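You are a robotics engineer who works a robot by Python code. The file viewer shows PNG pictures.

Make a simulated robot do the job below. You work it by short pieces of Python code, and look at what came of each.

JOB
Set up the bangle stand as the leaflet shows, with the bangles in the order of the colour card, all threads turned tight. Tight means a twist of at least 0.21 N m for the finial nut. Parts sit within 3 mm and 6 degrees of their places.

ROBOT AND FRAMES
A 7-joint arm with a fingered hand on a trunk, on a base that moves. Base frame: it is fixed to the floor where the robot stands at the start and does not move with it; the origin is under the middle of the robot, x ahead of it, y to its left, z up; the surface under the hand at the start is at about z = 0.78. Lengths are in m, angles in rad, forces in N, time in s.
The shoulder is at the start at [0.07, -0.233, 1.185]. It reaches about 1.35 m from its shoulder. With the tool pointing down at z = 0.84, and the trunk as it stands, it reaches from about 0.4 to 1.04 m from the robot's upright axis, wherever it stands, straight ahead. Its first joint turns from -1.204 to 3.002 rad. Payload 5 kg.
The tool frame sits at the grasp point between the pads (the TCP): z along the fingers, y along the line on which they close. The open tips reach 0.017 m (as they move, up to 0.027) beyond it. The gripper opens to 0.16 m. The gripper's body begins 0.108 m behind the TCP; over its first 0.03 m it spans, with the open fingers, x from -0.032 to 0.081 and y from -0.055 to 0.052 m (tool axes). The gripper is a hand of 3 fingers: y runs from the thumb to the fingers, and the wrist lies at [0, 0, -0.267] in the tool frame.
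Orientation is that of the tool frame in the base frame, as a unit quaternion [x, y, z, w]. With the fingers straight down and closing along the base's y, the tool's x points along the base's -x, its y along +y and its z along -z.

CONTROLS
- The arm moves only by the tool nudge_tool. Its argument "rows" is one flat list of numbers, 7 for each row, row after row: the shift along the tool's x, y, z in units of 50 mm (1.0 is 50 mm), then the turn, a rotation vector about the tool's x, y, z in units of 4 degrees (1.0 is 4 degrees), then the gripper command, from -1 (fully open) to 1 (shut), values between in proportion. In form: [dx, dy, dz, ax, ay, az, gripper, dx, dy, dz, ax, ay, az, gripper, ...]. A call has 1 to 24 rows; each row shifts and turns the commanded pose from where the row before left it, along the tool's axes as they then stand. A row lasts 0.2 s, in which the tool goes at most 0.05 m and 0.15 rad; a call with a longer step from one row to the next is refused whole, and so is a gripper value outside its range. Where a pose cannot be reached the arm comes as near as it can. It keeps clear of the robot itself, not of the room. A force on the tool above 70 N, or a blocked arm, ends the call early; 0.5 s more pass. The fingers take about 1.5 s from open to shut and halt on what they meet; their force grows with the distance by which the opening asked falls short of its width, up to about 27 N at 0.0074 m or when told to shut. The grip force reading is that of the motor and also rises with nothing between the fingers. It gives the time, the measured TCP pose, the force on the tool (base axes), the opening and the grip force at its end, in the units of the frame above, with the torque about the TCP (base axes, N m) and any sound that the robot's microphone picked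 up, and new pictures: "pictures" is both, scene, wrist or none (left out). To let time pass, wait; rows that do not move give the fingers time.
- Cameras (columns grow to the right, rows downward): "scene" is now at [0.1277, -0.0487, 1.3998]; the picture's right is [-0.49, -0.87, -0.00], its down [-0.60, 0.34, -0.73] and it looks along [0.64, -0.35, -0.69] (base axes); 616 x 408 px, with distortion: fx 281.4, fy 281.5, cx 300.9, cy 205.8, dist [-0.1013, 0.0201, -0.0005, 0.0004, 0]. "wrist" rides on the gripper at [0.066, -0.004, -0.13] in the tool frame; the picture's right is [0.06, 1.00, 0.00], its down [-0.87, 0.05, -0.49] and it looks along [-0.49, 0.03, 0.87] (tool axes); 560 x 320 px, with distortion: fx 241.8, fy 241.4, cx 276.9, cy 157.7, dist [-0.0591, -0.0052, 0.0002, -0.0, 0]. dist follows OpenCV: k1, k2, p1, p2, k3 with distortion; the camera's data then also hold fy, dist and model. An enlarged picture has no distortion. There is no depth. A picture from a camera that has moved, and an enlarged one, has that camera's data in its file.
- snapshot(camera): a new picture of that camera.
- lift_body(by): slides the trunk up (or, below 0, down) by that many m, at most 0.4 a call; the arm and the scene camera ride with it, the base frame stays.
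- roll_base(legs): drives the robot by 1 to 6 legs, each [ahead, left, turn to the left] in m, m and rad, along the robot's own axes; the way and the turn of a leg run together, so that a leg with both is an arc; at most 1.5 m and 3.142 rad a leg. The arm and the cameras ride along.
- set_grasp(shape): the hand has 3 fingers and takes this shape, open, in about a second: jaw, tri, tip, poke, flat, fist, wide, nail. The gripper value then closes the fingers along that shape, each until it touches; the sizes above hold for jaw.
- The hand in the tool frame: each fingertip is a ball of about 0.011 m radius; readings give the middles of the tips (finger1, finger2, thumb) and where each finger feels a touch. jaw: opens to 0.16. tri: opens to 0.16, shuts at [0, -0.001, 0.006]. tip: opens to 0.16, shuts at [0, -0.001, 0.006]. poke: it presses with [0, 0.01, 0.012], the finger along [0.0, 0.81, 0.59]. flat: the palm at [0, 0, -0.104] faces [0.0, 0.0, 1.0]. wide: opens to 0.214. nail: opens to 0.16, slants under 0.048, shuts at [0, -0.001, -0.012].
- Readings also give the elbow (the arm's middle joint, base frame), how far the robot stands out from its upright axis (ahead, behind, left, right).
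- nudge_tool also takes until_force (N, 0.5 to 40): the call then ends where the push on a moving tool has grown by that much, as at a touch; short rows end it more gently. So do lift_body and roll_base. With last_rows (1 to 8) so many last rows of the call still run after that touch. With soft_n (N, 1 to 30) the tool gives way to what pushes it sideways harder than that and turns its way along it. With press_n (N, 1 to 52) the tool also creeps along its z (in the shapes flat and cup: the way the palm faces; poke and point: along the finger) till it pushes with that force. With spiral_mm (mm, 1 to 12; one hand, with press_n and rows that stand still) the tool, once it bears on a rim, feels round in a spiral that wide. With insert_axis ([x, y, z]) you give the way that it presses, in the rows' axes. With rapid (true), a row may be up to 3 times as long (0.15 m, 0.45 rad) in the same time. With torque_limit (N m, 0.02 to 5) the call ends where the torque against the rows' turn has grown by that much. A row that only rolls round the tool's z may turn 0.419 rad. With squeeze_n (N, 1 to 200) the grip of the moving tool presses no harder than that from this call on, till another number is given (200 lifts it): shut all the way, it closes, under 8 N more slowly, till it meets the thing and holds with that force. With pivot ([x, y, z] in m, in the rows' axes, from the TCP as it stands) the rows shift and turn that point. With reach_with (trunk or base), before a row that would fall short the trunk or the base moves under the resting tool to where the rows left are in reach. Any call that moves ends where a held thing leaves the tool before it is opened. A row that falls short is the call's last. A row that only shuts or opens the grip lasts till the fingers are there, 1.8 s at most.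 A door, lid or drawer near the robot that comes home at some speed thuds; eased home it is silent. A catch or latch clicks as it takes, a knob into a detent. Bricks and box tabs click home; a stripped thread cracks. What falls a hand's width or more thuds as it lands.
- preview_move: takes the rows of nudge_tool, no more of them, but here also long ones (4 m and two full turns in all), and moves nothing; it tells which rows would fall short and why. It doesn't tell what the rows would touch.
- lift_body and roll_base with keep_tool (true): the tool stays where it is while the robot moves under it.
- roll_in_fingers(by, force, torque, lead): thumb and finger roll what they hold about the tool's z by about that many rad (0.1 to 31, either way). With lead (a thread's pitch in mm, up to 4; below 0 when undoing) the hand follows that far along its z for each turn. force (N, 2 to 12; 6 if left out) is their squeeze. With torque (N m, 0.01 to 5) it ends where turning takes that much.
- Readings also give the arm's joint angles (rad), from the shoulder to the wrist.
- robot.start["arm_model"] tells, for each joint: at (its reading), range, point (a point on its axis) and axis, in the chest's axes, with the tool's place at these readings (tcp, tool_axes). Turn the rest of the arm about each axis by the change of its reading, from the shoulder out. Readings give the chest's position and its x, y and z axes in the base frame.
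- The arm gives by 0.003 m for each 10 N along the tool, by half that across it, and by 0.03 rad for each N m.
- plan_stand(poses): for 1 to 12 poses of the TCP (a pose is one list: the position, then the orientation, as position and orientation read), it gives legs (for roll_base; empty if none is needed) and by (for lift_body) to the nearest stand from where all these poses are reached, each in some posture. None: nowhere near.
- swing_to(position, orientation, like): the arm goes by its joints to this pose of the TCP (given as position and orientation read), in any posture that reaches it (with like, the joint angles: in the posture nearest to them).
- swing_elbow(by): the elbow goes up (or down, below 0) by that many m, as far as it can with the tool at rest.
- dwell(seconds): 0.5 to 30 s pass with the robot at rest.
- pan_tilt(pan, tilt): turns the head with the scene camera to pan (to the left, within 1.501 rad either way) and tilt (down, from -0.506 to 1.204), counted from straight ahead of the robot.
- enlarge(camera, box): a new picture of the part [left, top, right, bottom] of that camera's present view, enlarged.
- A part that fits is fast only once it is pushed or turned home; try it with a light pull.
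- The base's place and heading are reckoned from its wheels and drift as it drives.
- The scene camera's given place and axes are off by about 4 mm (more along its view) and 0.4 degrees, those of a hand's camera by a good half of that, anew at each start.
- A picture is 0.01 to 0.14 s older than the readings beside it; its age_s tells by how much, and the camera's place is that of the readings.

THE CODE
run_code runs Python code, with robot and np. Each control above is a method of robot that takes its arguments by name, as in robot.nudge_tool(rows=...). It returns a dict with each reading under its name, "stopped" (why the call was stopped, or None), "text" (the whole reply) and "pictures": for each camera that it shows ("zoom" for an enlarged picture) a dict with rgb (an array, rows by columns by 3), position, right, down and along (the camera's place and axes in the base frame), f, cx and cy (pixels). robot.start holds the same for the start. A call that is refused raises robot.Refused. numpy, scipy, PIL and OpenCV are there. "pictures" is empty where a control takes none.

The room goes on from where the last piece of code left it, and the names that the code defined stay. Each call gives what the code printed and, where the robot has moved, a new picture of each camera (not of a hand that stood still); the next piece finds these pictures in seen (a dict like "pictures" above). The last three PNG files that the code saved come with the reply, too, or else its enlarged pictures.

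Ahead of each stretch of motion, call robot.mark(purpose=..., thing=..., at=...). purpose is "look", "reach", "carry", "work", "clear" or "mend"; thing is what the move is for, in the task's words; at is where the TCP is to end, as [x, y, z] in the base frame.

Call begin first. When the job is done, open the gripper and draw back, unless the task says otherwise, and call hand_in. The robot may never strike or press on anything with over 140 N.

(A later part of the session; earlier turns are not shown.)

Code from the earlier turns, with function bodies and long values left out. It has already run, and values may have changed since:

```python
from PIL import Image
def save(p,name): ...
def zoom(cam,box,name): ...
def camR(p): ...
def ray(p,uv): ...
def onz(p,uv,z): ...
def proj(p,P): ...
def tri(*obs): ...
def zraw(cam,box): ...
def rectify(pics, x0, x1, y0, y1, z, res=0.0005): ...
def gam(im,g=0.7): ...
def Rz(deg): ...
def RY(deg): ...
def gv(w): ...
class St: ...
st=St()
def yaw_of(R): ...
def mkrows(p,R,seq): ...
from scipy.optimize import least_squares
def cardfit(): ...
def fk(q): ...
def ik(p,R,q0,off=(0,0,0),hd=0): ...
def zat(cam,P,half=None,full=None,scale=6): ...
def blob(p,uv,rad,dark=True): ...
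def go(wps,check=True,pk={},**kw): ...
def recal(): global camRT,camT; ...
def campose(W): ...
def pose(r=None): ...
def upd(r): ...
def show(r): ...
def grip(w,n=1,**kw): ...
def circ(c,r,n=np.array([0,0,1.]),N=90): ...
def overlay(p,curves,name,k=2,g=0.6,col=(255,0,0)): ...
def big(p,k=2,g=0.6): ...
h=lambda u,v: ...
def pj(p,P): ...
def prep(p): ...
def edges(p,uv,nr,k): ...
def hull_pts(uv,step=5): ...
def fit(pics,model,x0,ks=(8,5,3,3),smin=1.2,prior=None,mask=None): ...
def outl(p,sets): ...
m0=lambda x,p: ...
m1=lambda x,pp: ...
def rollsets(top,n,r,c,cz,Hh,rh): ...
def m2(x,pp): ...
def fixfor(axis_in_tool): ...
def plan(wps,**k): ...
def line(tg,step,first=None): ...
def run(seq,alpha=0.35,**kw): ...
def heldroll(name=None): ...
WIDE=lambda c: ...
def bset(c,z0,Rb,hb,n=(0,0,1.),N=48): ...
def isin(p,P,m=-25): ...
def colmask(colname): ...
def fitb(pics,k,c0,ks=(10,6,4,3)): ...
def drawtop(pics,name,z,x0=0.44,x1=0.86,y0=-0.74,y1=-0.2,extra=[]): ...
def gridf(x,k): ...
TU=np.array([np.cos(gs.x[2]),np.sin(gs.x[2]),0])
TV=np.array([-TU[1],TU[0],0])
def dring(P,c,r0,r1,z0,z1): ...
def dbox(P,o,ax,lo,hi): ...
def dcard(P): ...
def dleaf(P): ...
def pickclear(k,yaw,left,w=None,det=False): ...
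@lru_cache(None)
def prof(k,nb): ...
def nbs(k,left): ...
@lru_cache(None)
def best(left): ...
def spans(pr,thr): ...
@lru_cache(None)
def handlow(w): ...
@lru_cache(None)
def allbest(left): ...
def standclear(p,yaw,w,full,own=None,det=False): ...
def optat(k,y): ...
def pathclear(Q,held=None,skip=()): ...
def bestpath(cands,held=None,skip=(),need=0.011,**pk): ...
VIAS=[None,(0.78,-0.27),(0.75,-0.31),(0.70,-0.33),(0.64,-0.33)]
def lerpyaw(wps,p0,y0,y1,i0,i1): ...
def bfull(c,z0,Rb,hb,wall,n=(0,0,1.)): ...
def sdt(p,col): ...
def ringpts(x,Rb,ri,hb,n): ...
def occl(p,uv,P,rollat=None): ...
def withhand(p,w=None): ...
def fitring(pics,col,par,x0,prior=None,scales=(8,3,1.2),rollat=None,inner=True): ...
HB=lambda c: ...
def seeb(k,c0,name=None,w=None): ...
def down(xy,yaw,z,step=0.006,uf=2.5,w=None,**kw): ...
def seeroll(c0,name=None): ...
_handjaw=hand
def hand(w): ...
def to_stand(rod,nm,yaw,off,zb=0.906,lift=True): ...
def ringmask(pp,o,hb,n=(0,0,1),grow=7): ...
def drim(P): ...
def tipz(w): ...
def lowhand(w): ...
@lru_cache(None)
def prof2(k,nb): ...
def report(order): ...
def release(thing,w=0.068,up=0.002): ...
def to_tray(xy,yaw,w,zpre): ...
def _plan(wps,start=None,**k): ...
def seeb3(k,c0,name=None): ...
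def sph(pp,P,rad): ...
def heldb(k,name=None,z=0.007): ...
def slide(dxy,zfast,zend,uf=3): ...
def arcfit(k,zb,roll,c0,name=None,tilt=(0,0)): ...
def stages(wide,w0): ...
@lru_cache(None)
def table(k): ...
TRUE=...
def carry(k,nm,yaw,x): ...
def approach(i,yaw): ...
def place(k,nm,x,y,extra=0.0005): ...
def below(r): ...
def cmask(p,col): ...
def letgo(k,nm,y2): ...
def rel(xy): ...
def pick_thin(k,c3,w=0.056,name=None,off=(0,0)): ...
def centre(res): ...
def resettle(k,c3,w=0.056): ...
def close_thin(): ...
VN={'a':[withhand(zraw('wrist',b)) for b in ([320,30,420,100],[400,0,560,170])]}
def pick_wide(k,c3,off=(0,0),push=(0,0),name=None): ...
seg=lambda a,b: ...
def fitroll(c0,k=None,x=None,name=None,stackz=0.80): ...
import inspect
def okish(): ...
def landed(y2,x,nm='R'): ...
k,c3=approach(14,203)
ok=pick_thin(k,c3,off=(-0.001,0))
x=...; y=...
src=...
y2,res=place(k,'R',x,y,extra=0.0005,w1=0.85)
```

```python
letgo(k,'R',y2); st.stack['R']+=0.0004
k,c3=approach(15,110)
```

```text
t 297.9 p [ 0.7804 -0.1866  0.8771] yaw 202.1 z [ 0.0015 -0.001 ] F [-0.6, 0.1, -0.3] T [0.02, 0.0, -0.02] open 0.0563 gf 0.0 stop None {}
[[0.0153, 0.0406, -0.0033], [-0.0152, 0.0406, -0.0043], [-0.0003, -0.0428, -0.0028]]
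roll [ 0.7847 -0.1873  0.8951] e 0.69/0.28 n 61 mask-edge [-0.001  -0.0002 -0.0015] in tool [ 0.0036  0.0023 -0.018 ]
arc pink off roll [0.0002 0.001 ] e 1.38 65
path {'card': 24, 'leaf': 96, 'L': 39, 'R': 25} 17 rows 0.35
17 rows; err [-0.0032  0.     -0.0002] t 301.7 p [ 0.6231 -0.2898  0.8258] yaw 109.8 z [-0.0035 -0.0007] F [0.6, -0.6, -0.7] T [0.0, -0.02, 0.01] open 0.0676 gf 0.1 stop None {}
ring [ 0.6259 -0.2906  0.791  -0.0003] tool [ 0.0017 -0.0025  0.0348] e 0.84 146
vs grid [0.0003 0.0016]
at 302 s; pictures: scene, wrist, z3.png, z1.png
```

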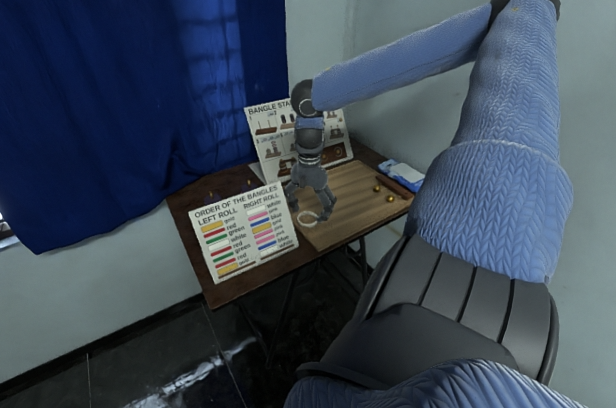

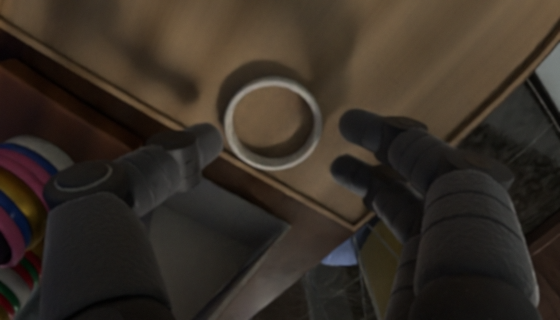

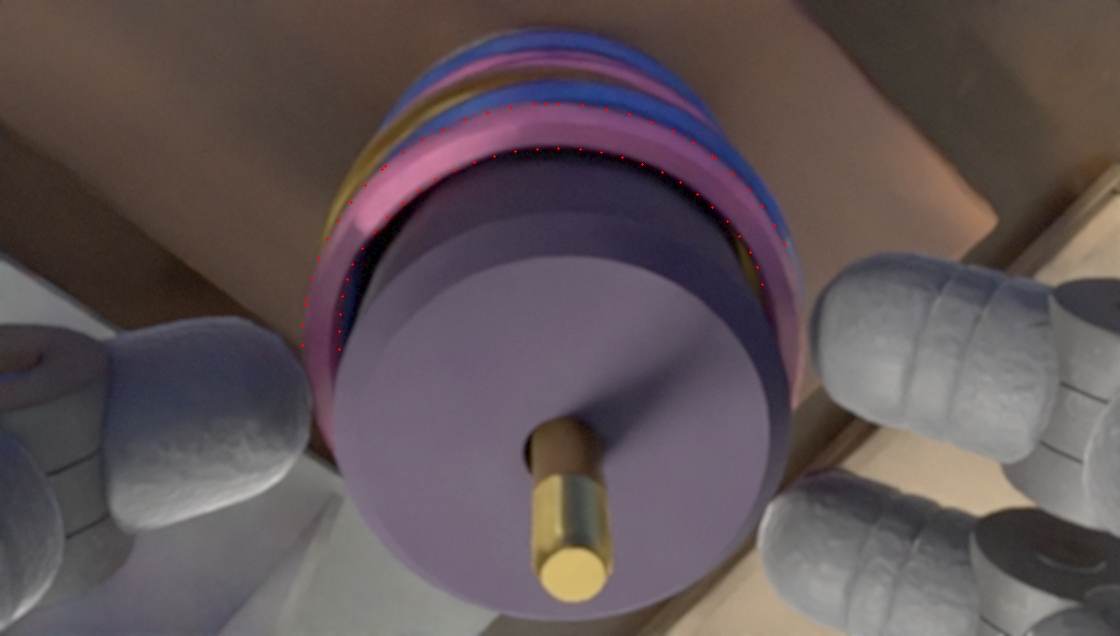

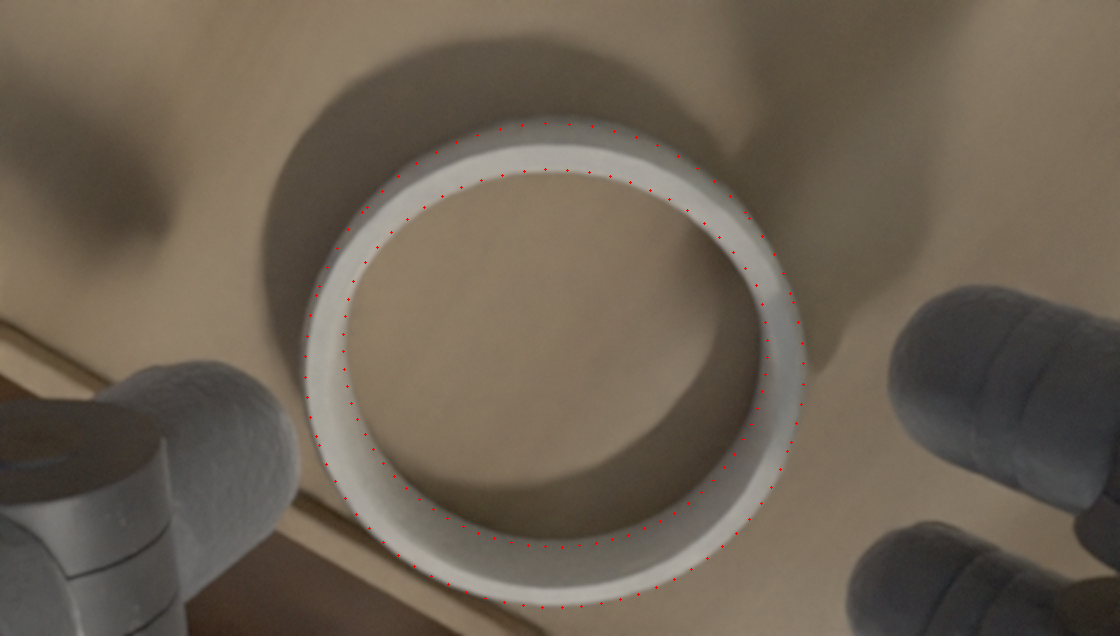

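```python
Wc=np.array(st.W['position']);c3=Wc+(c3[:3]-Wc)*(0.7895-Wc[2])/(c3[2]-Wc[2]);print(c3)
ok=pick_wide(k,c3);print(ok)
if ok:
    x=heldb(k,None,z=st.hz+0.0005)
    x,y=carry(k,'R',134,x)
```

```text
[ 0.6257 -0.29    0.7895]
t 304.4 p [ 0.6256 -0.2867  0.801 ] yaw 109.9 z [-0.0037 -0.0026] F [-0.4, -0.9, 1.6] T [-0.02, 0.01, 0.0] open 0.0661 gf 3.9 stop None {'mean force': [-0.11, 0.15, 1.32], 'touch': [[0.0127, 0.0331, 0.0021], None, [0.0015, -0.0322, 0.0005]]}
[[0.0154, 0.0423, 0.0016], [-0.0149, 0.0412, 0.0022], [0.0001, -0.0419, 0.0008]]
ring [ 0.6241 -0.292   0.7901 -0.0003] tool [0.0044 0.0032 0.0109] e 1.04 141
t 306.2 p [ 0.6249 -0.2872  0.799 ] yaw 109.8 z [-0.0016 -0.0013] F [0.8, -0.3, 1.8] T [0.03, -0.05, 0.02] open 0.0636 gf 4.2 stop None {'mean force': [0.26, -0.05, 1.84], 'touch': [[0.0125, 0.0336, 0.0023], [-0.0119, 0.0308, -0.0006], [0.001, -0.0377, 0.0047]]}
[[0.0144, 0.0425, 0.002], [-0.0153, 0.0405, 0.0005], [0.0, -0.0425, -0.0006]] [0.0003, -0.0011, 0.0053]
ring [ 0.6234 -0.2927  0.7902 -0.0002] tool [0.0047 0.0032 0.0088] e 1.02 135
tip centres over floor [0.0088 0.0103 0.0114]
True
held [0.0052 0.0032 0.0077] tilt deg [-1.1962  0.58  ] glow -0.0003 e 0.75 142
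{'card': 18, 'leaf': 135, 'L': 28}
path {'card': 22, 'leaf': 128, 'L': 46, 'R': 19} 12 rows 0.35
13 rows; err [ 0.0017 -0.0005 -0.0003] t 309.2 p [ 0.7847 -0.1867  0.9135] yaw 133.8 z [-0.0017 -0.0013] F [0.3, -0.3, -0.9] T [0.0, -0.02, 0.01] open 0.0635 gf 4.0 stop None {'touch': [[0.0131, 0.0327, 0.0009], [-0.011, 0.0306, -0.0001], [0.002, -0.0317, -0.001]]}
held [0.0044 0.0028 0.0086] tilt deg [0.4854 0.8517] glow 0.0001 e 0.62 140
roll [ 0.7831 -0.1867  0.8933] e 0.73/0.47 n 60 mask-edge [-0.001   0.0008 -0.0018] in tool [-0.0011  0.0012  0.0202]
at 309 s; pictures: scene, wrist, z2.png
```

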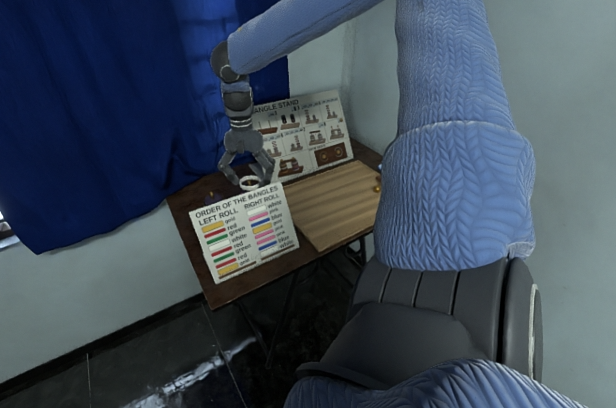

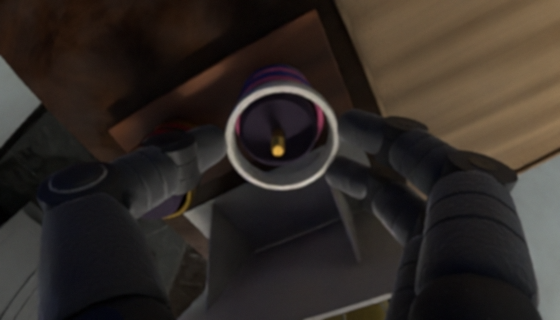

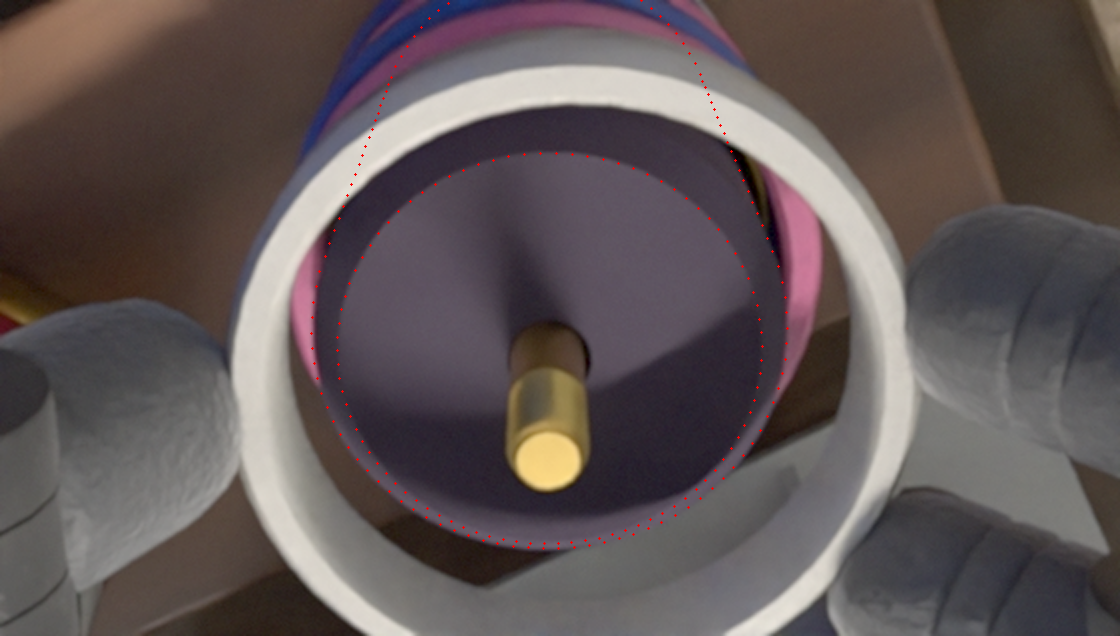

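```python
y2,res=place(k,'R',x,y,extra=0.0,w1=0.7)
```

```text
correct [-0.0026  0.0051] [-0.0013  0.003 ]
t 310.3 p [ 0.7802 -0.1828  0.8886] yaw 133.9 z [-0.0023  0.0012] F [1.3, 0.7, 0.1] T [-0.01, -0.05, 0.01] open 0.0632 gf 3.9 stop None {'touch': [[0.013, 0.0327, 0.0007], [-0.0122, 0.0312, 0.0003], [0.0022, -0.0317, -0.0015]]}
t 311.0 p [ 0.7816 -0.1822  0.8815] yaw 133.8 z [-0.0021 -0.0024] F [-0.2, -0.2, 0.2] T [0.0, -0.03, 0.0] open 0.0629 gf 4.4 stop None {'touch': [[0.0136, 0.0336, 0.0004], [-0.0117, 0.0312, -0.0012], [0.0014, -0.0319, -0.0013]]}
roll [ 0.7831 -0.1879  0.8952] e 0.50/0.46 n 65 mask-edge [-0.0004  0.     -0.0012] in tool [ 0.0052  0.003  -0.0138]
roll-ring in tool [0.0008 0.    ] gap -0.001591184561080726
at 311 s; pictures: scene, wrist, 785_zoom.png
```

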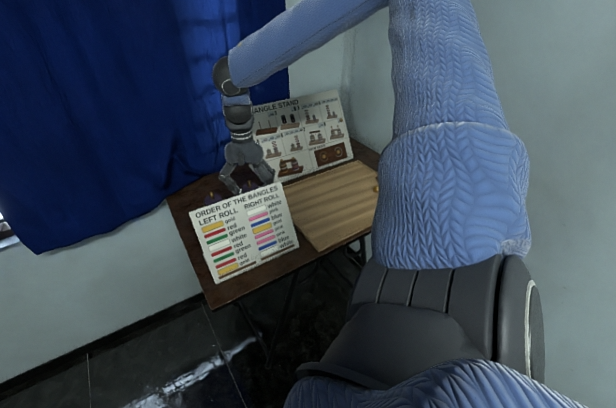

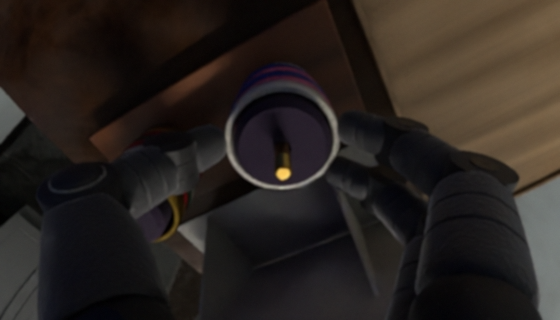

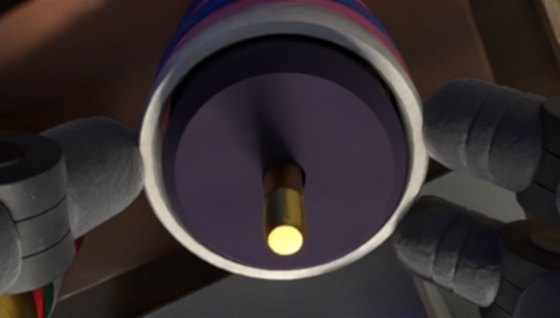

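```python
letgo(k,'R',y2); st.stack['R']+=0.0004
print(st.stack,st.left)
```

```text
t 312.0 p [ 0.7799 -0.1816  0.8847] yaw 133.8 z [-0.0008  0.0005] F [-0.8, -0.8, -0.2] T [-0.01, -0.04, 0.01] open 0.0693 gf 0.1 stop None {}
[[0.0151, 0.0449, 0.0035], [-0.0153, 0.0445, 0.0038], [0.0002, -0.0464, 0.0032]]
roll [ 0.7817 -0.187   0.8947] e 0.38/0.38 n 64 mask-edge [-0.0002 -0.0001 -0.0008] in tool [ 0.0051  0.0024 -0.01  ]
arc white off roll [-0.0001  0.0003] e 1.25 107
{'L': 0.8864999999999998, 'R': 0.8880999999999996} set()
at 312 s; pictures: scene, wrist, z3.png
```

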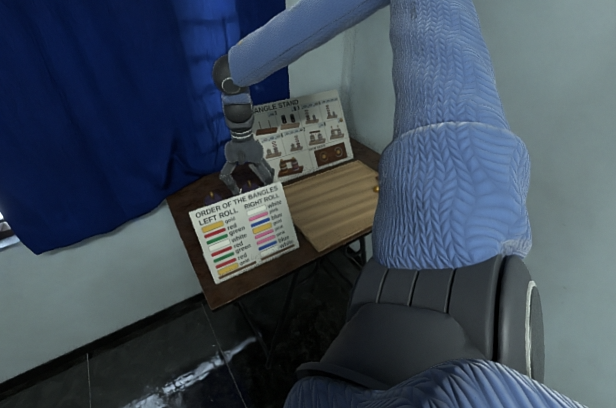

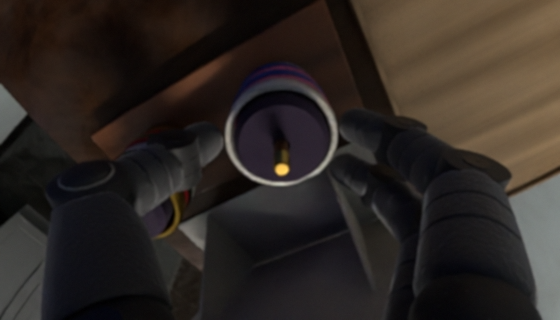

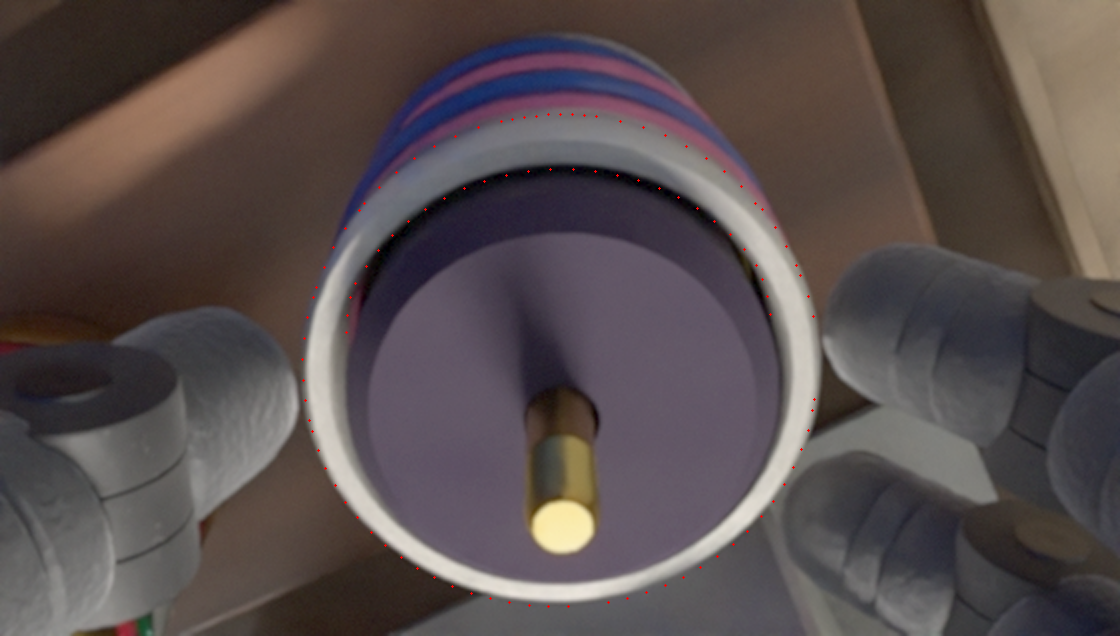

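```python
st.full=['L','R'] if isinstance(st.full,list) else set('LR')
S=seen['scene']
BARC=np.array([0.5265,-0.636])
for z in (0.785,0.81):
    P=onz(S,np.array([(378,166),(388,160),(431,181),(416,192),(414,190)],float),z)
    print(z,np.c_[(P[:,:2]-BARC)@TU[:2],(P[:,:2]-BARC)@TV[:2]])
for w in (0.03,0.045):
    print(w,{a:round(b*1000) for a,b in standclear(np.r_[(TRUE['L']+TRUE['R'])/2,0.888],75.3,w,['L','R'],None,True).items()})
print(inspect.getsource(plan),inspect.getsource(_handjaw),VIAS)
Image.fromarray(np.vstack([big(p,1) for p in VN['a']])).save('a.png')
zz=zat('scene',np.array([0.72,-0.62,0.87]),scale=5);Image.fromarray(big(zz,2,0.8)).save('b.png')
```

```text
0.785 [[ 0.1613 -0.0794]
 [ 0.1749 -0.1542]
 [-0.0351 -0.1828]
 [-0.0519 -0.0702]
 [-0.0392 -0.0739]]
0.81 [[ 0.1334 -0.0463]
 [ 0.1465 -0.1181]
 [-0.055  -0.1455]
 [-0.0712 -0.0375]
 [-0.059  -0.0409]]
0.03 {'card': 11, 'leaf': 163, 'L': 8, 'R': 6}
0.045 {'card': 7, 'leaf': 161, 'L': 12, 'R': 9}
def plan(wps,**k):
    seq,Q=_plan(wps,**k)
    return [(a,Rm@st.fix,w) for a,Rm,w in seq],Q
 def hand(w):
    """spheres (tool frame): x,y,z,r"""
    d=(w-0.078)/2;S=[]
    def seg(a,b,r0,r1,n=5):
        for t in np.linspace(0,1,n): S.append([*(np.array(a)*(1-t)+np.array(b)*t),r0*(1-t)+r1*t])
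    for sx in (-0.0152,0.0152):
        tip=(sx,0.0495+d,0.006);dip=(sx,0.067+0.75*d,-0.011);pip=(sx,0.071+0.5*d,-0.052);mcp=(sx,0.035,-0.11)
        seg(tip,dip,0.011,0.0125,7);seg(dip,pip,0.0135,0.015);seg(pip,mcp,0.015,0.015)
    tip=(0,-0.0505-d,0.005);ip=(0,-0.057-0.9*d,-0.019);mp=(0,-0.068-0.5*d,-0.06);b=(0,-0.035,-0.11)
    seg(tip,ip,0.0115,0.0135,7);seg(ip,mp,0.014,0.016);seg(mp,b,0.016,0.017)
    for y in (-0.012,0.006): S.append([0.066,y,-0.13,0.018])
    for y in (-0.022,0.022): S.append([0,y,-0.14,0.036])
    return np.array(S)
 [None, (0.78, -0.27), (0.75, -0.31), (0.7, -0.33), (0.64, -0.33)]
at 312 s; pictures: a.png, b.png
```

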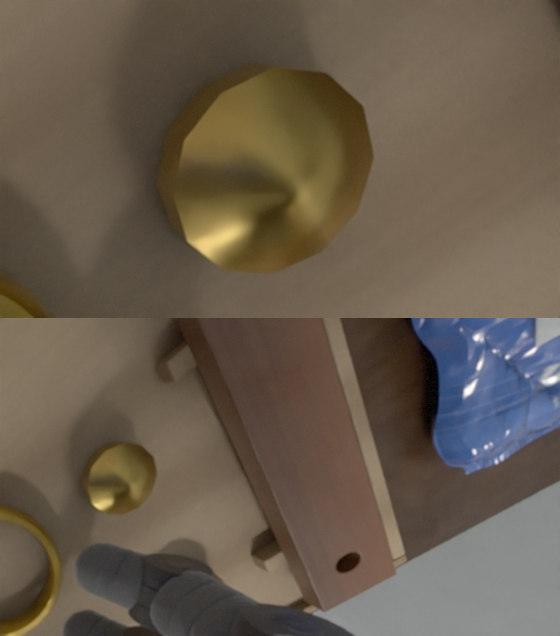

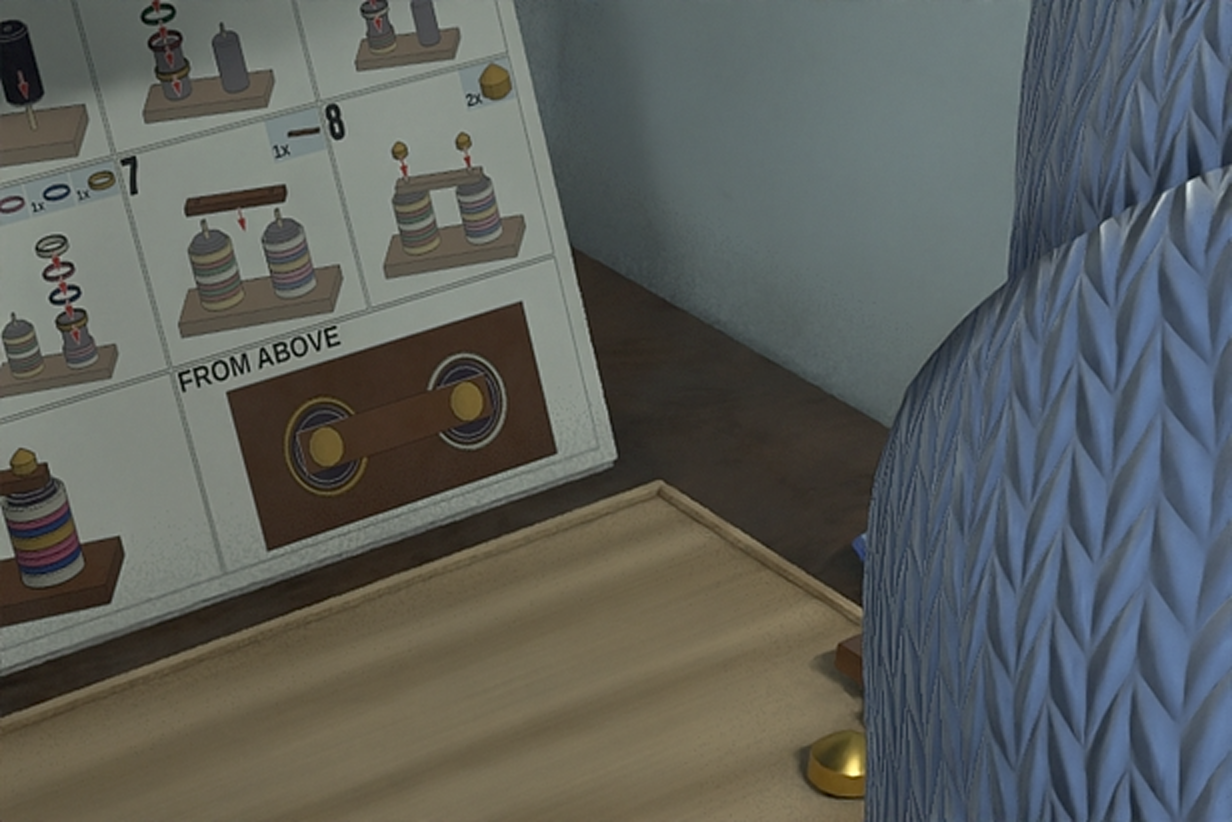

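```python
p=VN['a'][1];print(p['position'],p['rgb'].shape)
tv=lambda P:np.c_[(np.atleast_2d(P)[:,:2]-BARC)@TU[:2],(np.atleast_2d(P)[:,:2]-BARC)@TV[:2]]
for z in (0.783,0.795,0.81):
    print(z,tv(onz(p,np.array([(412,0),(437,40),(432,110),(445,145),(468,155),(540,45)],float),z)).round(4).tolist())
for z in (0.811,0.815):
    print('bar',z,tv(onz(p,np.array([(187,0),(322,292),(396,256),(322,0),(348,245)],float),z)).round(4).tolist())
print('rim',tv(onz(p,np.array([(342,0),(406,240)],float),0.793)))
import glob,os
fs=sorted(glob.glob('*scene*.png'),key=os.path.getmtime);print(len(fs),fs[-5:], os.getcwd())
print({n:type(globals()[n]) for n in ('SZ','WZ','WZ1','SZ1','WZ2','WZ3','WZ4','WA','WB','WC','S0','W0')})
```

```text
[ 0.6232 -0.5748  0.955 ] (318, 560, 3)
0.783 [[0.0012, -0.0641], [-0.0194, -0.0692], [-0.0466, -0.0634], [-0.0665, -0.0653], [-0.0782, -0.0726], [-0.0479, -0.0999]]
0.795 [[0.0068, -0.0541], [-0.0123, -0.0588], [-0.0376, -0.0534], [-0.0561, -0.0552], [-0.067, -0.062], [-0.0388, -0.0874]]
0.81 [[0.0139, -0.0416], [-0.0034, -0.0459], [-0.0263, -0.041], [-0.0431, -0.0426], [-0.053, -0.0487], [-0.0274, -0.0718]]
bar 0.811 [[0.0607, 0.0132], [-0.0792, 0.0116], [-0.0811, -0.0182], [0.0329, -0.0192], [-0.0619, -0.0036]]
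bar 0.815 [[0.0613, 0.015], [-0.0747, 0.0135], [-0.0766, -0.0155], [0.0343, -0.0165], [-0.0579, -0.0013]]
rim [[ 0.0221 -0.0369]
 [-0.0953 -0.0358]]
0 [] /workdir/runs/start0
{'SZ': <class 'list'>, 'WZ': <class 'list'>, 'WZ1': <class 'list'>, 'SZ1': <class 'list'>, 'WZ2': <class 'list'>, 'WZ3': <class 'list'>, 'WZ4': <class 'list'>, 'WA': <class 'dict'>, 'WB': <class 'dict'>, 'WC': <class 'dict'>, 'S0': <class 'dict'>, 'W0': <class 'dict'>}
at 312 s; pictures: none, as the robot has not moved
```

```python
def nutpts(c,R_,h,H,a,r2=None,h2=None):
    t=a+np.arange(12)*np.pi/6;ring=np.c_[np.cos(t),np.sin(t),0*t]
    return c+ring*R_, c+ring*R_+[0,0,h], c+np.array([[0,0,H]])
pb=VN['b'][1];pa=VN['a'][0];pc=VN['c'][0]
Image.fromarray(big(pb,2,0.55)).save('a.png');Image.fromarray(big(pc,2,0.55)).save('b.png');Image.fromarray(big(pa,2,0.55)).save('c.png')
for q in (pa,pb,pc): print(q['position'],q['f'])
```

```text
[ 0.6232 -0.5748  0.955 ] 1017.1
[ 0.6415 -0.4901  0.9464] 894.2
[ 0.7924 -0.5261  0.9479] 659.0
at 312 s; pictures: a.png, b.png, c.png
```

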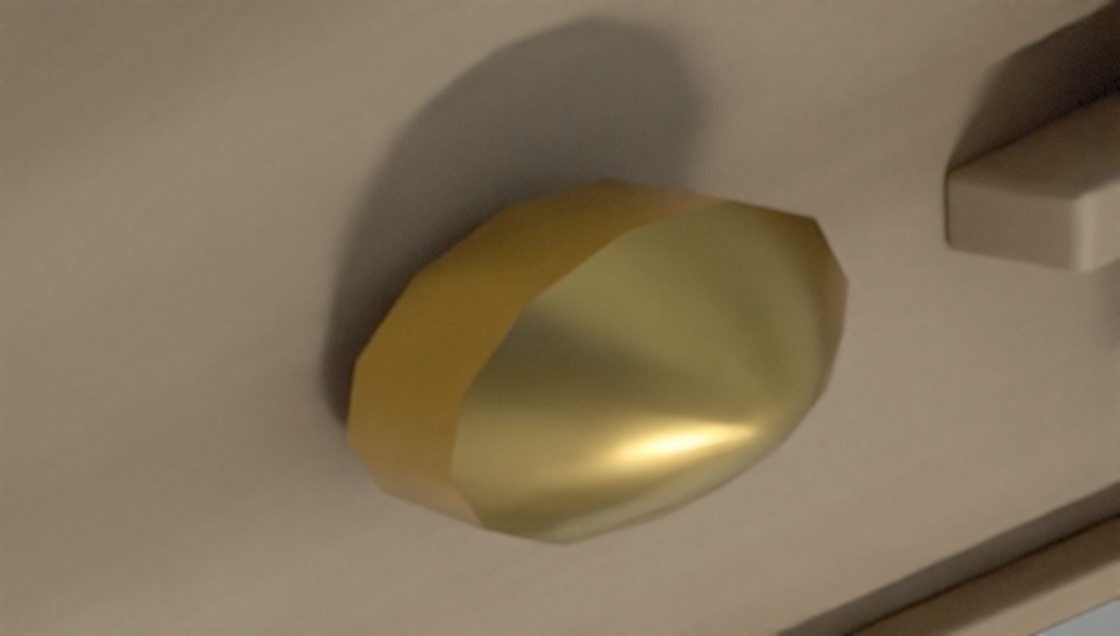

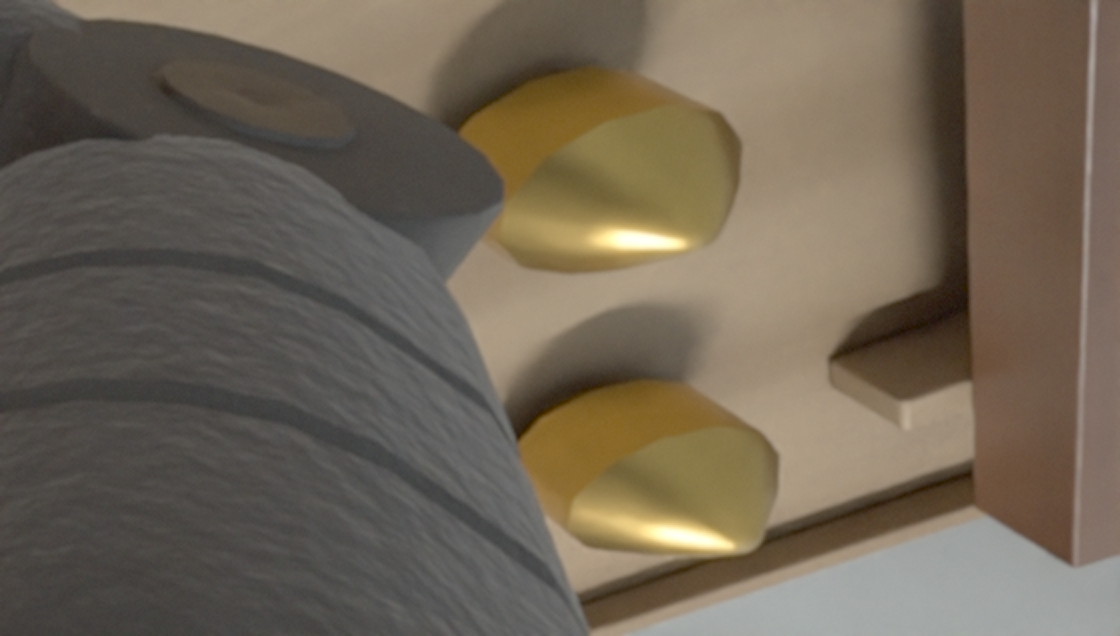

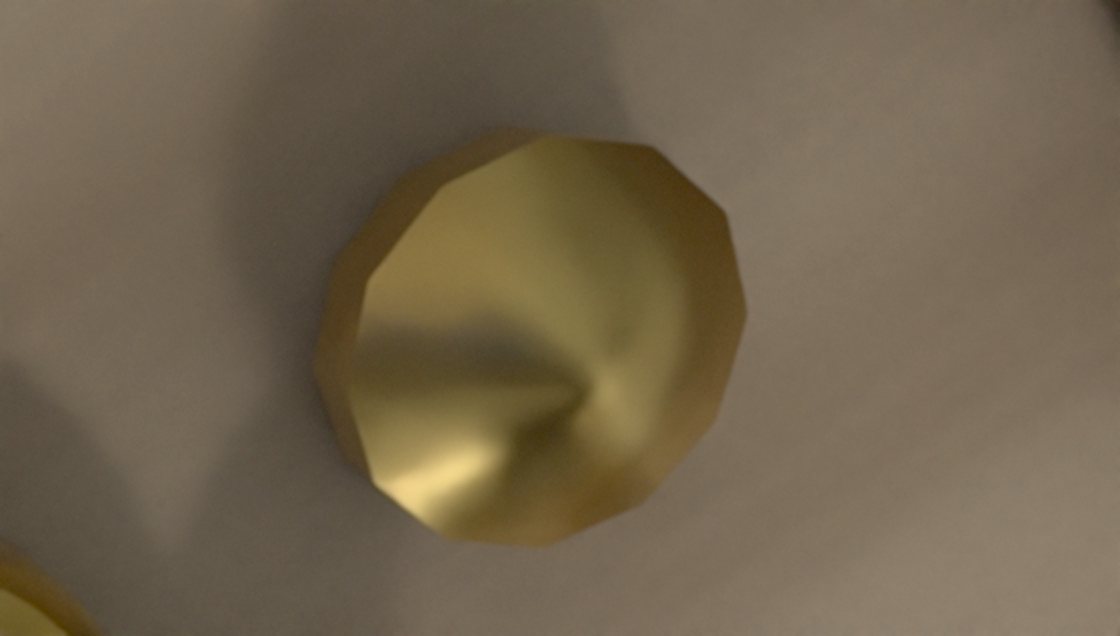

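```python
def fitnut(p,top,bot,tip,z0=0.789,x0=None):
    top=(np.array(top,float)+0.5)/2-0.5;bot=(np.array(bot,float).reshape(-1,2)+0.5)/2-0.5;tip=(np.array(tip,float)+0.5)/2-0.5
    best=None
    c0=onz(p,top.mean(0),z0+0.013)
    for a0 in np.arange(0,np.pi/6,0.09):
        def f(x):
            B_,T_,A_=nutpts(np.r_[x[:2],z0],x[2],x[3],x[4],x[5]*50)
            ut,ub=pj(p,T_),pj(p,B_);o=[]
            for q in top: d=ut-q;o+=list(d[np.argmin((d**2).sum(1))])
            for q in bot: d=ub-q;o+=list(d[np.argmin((d**2).sum(1))])
            o+=list(0.3*(pj(p,A_)[0]-tip));return np.array(o)
        s=least_squares(f,[*c0[:2],0.014,0.013,0.024,a0/50],x_scale=0.001)
        if best is None or s.cost<best.cost: best=s
    x=best.x;print(x[:5].round(4),np.degrees(x[5]*50)%30,np.sqrt(2*best.cost/len(best.fun)));return x
xb=fitnut(pb,[(728,200),(630,232),(532,300),(464,394),(452,474),(484,527),(562,545),(815,219),(849,282)],[(610,180),(510,207),(420,270),(356,362),(348,437),(380,490)],(775,425))
xa=fitnut(pa,[(545,137),(652,147),(725,211),(747,314),(718,419),(643,504),(543,546),(444,539),(375,485),(368,281),(443,187)],[(504,127),(407,172),(335,260),(313,370)],(605,390))
print(np.linalg.norm(xa[:2]-xb[:2]))
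ovs=nutpts(np.r_[xb[:2],0.789],xb[2],xb[3],xb[4],xb[5]*50)
overlay(pc,[np.vstack(nutpts(np.r_[q[:2],0.789],xb[2],xb[3],xb[4],q[5]*50)) for q in (xa,xb)],'a.png')
```

```text
[ 0.4932 -0.5795  0.0142  0.0101  0.0204] 17.46129116594415 1.1083952412417013
[ 0.5627 -0.5913  0.0144  0.0093  0.022 ] 18.270915779440212 0.8422096137055607
0.07049038714737609
at 312 s; pictures: a.png
```

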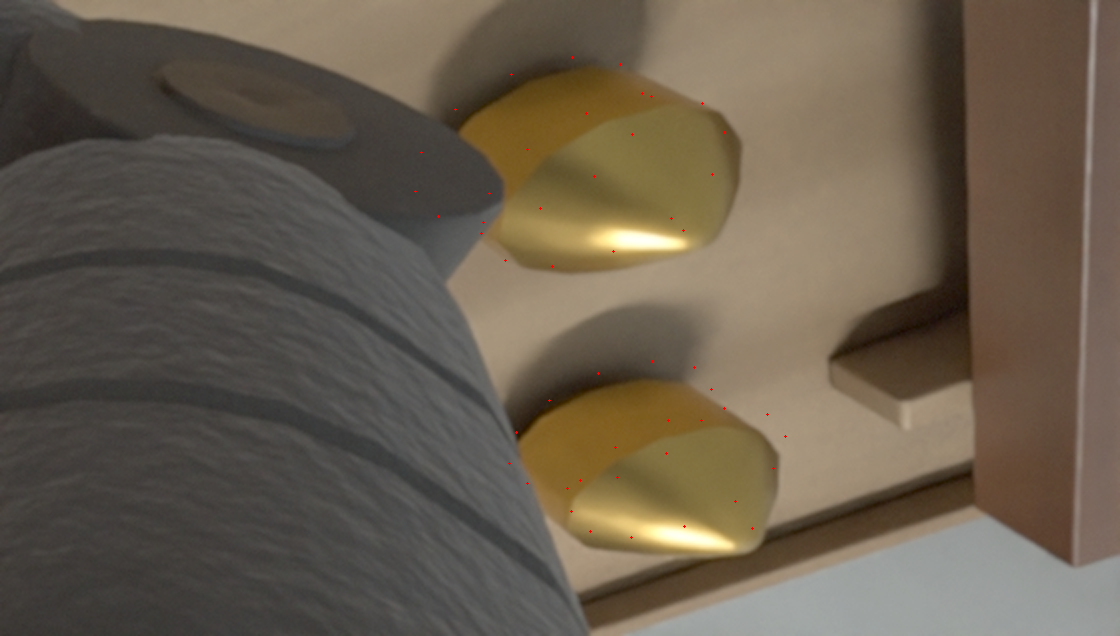

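```python
NUT=[xa[:2].copy(),xb[:2].copy()]
print('wall line',tv(onz(S,np.array([(357,140),(385,156)],float),0.783)),st.r['elbow'])
zr=zat('wrist',np.r_[TRUE['R'],0.915],scale=6);VN['rodR']=zr
BARC=BARC+TU[:2]*(-0.0005)+TV[:2]*(-0.002)
robot.mark(purpose='reach',thing='top bar',at=[*BARC,0.811])
p=st.cp.copy();C=[]
for via in VIAS:
    for h1 in (0.968,1.0):
        wps=[((p[0],p[1],h1),0,st.w,h1-0.94)]
        if via: wps.append(((*via,h1-0.005),0,0.069,0.08))
        wps+=[((BARC[0],BARC[1],0.92),0,0.069,0.04),((BARC[0],BARC[1],0.875),0,0.069)]
        C.append(lerpyaw(wps,p,st.yaw,168.4,0,len(wps)-2))
wps,cost=bestpath(C,skip=('L','R'));print(wps)
r=go(wps);print(r['elbow'],r['joints'] if 'joints' in r else r.keys())
```

```text
wall line [[ 0.3991 -0.1697]
 [ 0.21   -0.1719]] [0.4401, -0.3535, 1.4606]
path {'card': 24, 'leaf': 147, 'L': 33, 'R': 2} 17 rows 1.22
[((np.float64(0.7813820981048274), np.float64(-0.18187668902796922), 0.968), np.float64(133.7882725642598), 0.0689, 0.028000000000000025), ((np.float64(0.5256091062649936), np.float64(-0.6378591149380622), 0.92), np.float64(168.4), 0.069, 0.04), ((np.float64(0.5256091062649936), np.float64(-0.6378591149380622), 0.875), np.float64(168.4), 0.069)]
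17 rows; err [-0.0012  0.0025 -0.0012] t 315.9 p [ 0.5245 -0.6354  0.8738] yaw 168.2 z [-0.0006  0.0047] F [-0.2, -0.2, -0.1] T [-0.02, -0.01, -0.01] open 0.0695 gf 0.1 stop None {}
[0.1846, -0.4489, 1.4598] dict_keys(['stopped', 'text', 'time', 'position', 'orientation', 'ft_force', 'ft_torque', 'opening', 'grasp_force', 'shape', 'fingertips', 'joint angles', 'elbow', "joints allow a turn about the tool's z of", 'trunk travel left (down, up)', 'robot x, y, heading', 'stands out', 'chest position', 'chest axes', 'head pan, tilt', 'pictures'])
at 316 s; pictures: scene, wrist, 795_zoom.png
```

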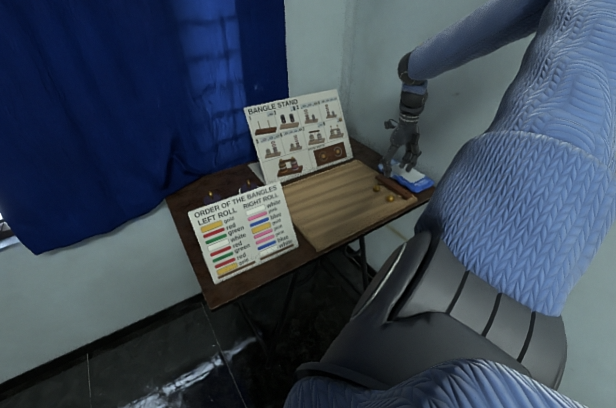

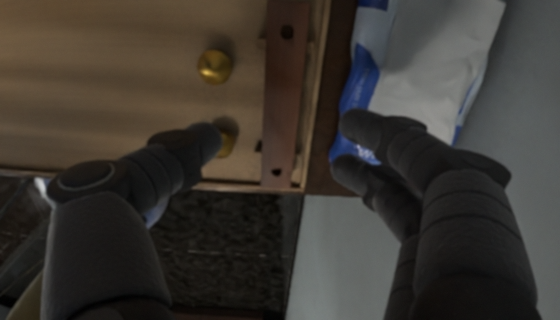

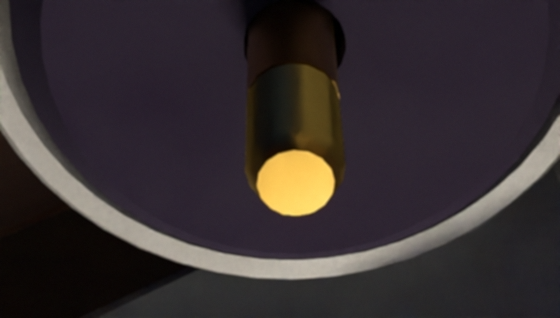

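```python
r=robot.set_grasp(shape='tip');upd(r);show(r);print(r['fingertips']);st.shape='tip';st.w=0.16
W=robot.snapshot(camera='wrist')['pictures']['wrist'];st.W=W
zb=[zraw('wrist',[235,0,340,60]),zraw('wrist',[225,140,330,200]),zraw('wrist',[130,0,480,200])]
for i,q in enumerate(zb): Image.fromarray(big(q,2,0.55)).save('abc'[i]+'.png')
VN['d']=[zraw('wrist',[168,40,261,93]),zraw('wrist',[175,112,268,165])]
```

```text
t 316.8 p [ 0.5245 -0.6353  0.8743] yaw 168.2 z [-0.0001  0.0041] F [-0.2, -0.9, 0.1] T [0.03, 0.01, 0.01] open 0.1596 gf 0.0 stop None {}
[[0.0152, 0.0895, 0.0067], [-0.0147, 0.0897, 0.0073], [0.0002, -0.0899, 0.0059]]
at 317 s; pictures: scene, wrist, a.png, b.png, c.png
```

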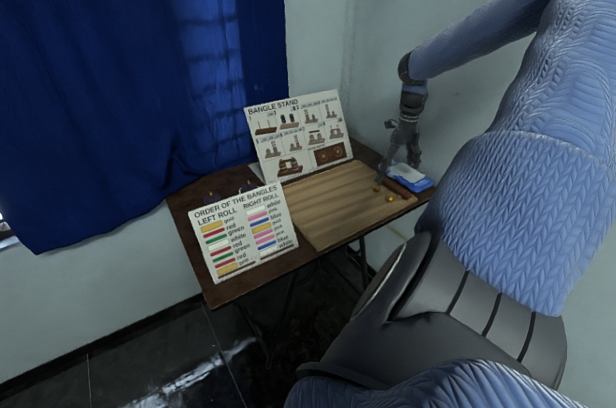

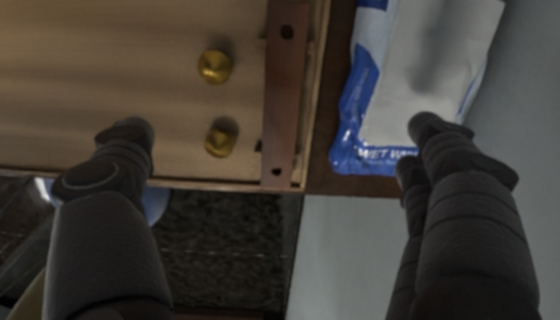

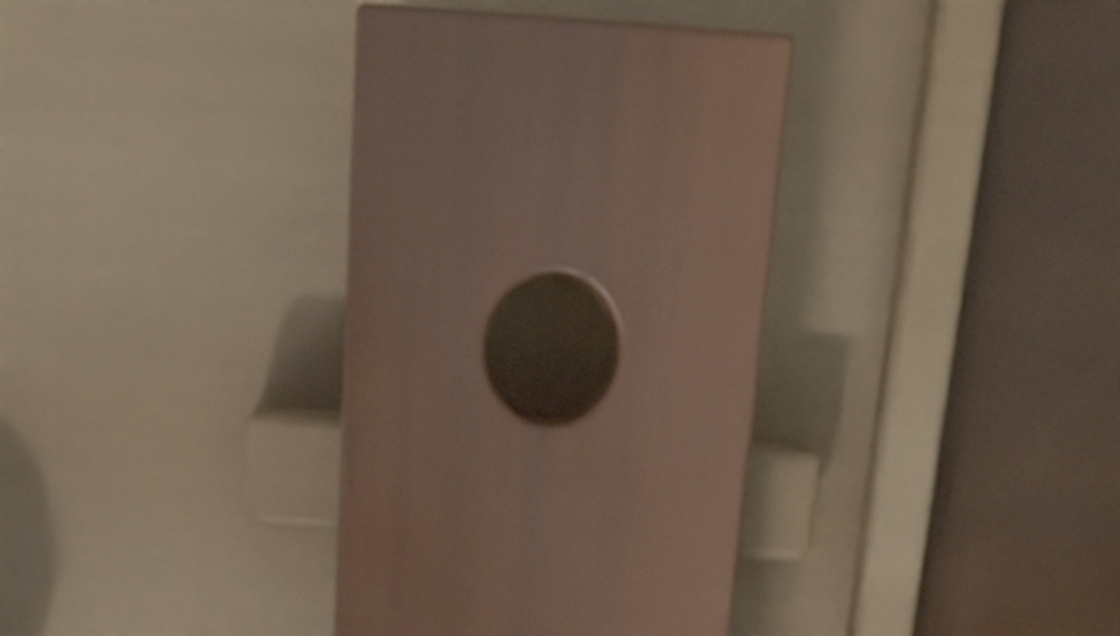

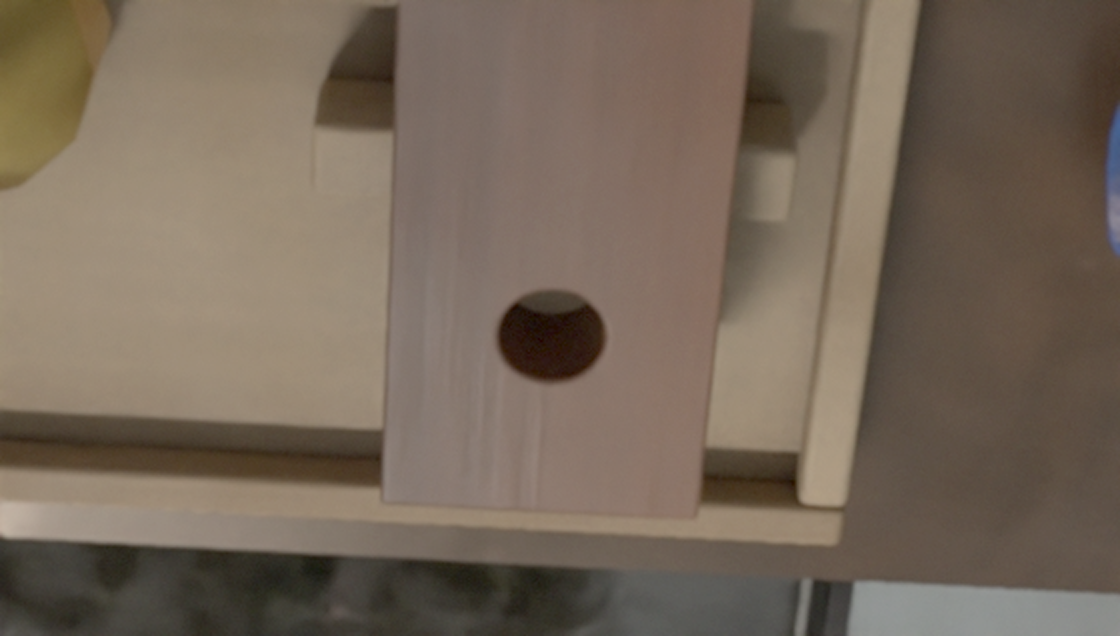

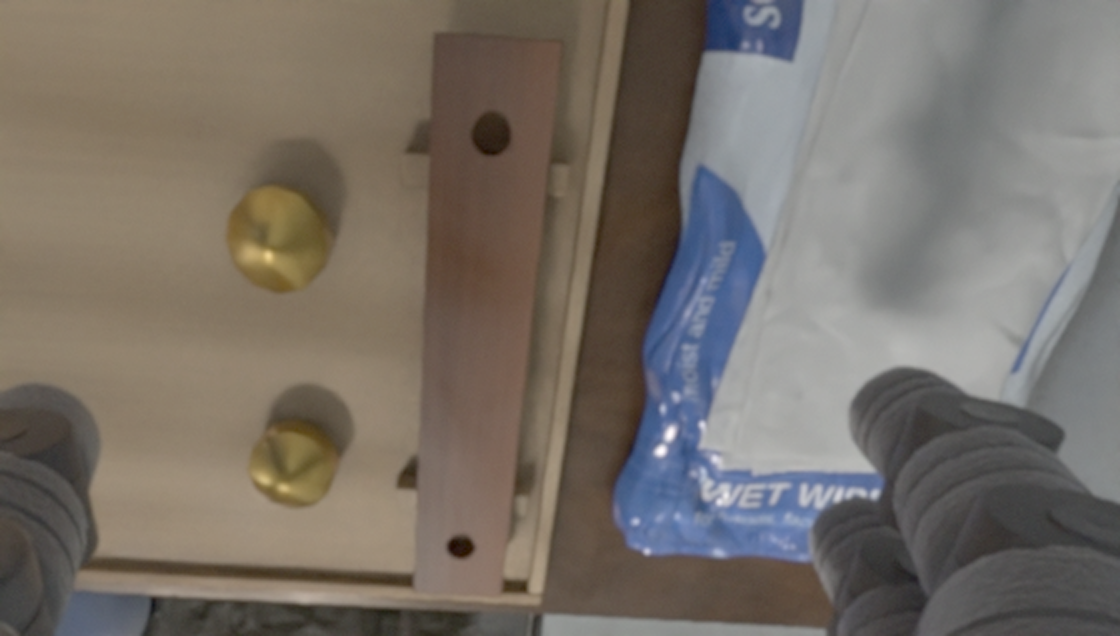

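```python
h2=lambda uv:(np.array(uv,float)+0.5)/2-0.5
print('tri near hole',tri((zb[1],h2([551,335])),(VN['a'][1],[348,245])))
print('tri corner',tri((zb[1],h2([382,501])),(VN['a'][1],[322,292])),tri((zb[1],h2([697,519])),(VN['a'][1],[396,256])))
for z in (0.808,0.811,0.814):
    A_=onz(zb[0],h2([553,348]),z);B_=onz(zb[1],h2([551,335]),z);cf=onz(zb[0],h2([(357,5),(794,37)]),z);cn=onz(zb[1],h2([(382,501),(697,519)]),z)
    print(z,A_,B_,'d',np.linalg.norm(A_-B_).round(4),'yaw',np.degrees(np.arctan2(*(A_-B_)[1::-1])).round(2),'w',np.linalg.norm(cf[0]-cf[1]).round(4),np.linalg.norm(cn[0]-cn[1]).round(4),'L',np.linalg.norm(cf.mean(0)-cn.mean(0)).round(4))
    print('  hole d',np.linalg.norm(np.diff(onz(zb[0],h2([(484,346),(621,350)]),z),axis=0)))
    e1=onz(zb[1],h2([551,381]),z)
    for t in (0.010,0.012,0.014): print('   t',t,((onz(zb[1],h2([553,313]),z-t)-e1)@TU).round(4),end='')
    print()
zc=zb[2]
print('pack',tv(onz(zc,h2([(680,190),(645,355),(615,500),(770,270),(705,450)]),0.80)))
print('pack corner tri',tri((zc,h2([632,552])),(VN['a'][1],[468,155])),tri((zc,h2([702,452])),(VN['a'][1],[540,45])))
```

```text
tri near hole (array([ 0.4675, -0.6265,  0.8129]), array([0.0002, 0.0002]))
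tri corner (array([ 0.4509, -0.6085,  0.8112]), array([0.0004, 0.0004])) (array([ 0.4449, -0.6371,  0.8121]), array([0.0001, 0.0001]))
0.808 [ 0.5836 -0.6511  0.808 ] [ 0.4645 -0.6262  0.808 ] d 0.1216 yaw -11.84 w 0.0302 0.0301 L 0.1614
  hole d 0.009990491539788256
   t 0.01 0.0011   t 0.012 -0.0001   t 0.014 -0.0014
0.811 [ 0.5837 -0.651   0.811 ] [ 0.4664 -0.6265  0.811 ] d 0.1198 yaw -11.84 w 0.0297 0.0297 L 0.159
  hole d 0.009838197461437841
   t 0.01 0.001   t 0.012 -0.0002   t 0.014 -0.0015
0.814 [ 0.5838 -0.6509  0.814 ] [ 0.4683 -0.6267  0.814 ] d 0.1179 yaw -11.84 w 0.0292 0.0292 L 0.1565
  hole d 0.009685903383087426
   t 0.01 0.0009   t 0.012 -0.0004   t 0.014 -0.0016
pack [[ 0.0489 -0.0527]
 [ 0.0038 -0.0518]
 [-0.0456 -0.051 ]
 [ 0.0301 -0.0822]
 [-0.0258 -0.0766]]
pack corner tri (array([ 0.4436, -0.6857,  0.7912]), array([0.0005, 0.0005])) (array([ 0.4867, -0.7028,  0.8089]), array([0.0025, 0.0025]))
at 317 s; pictures: none, as the robot has not moved
```

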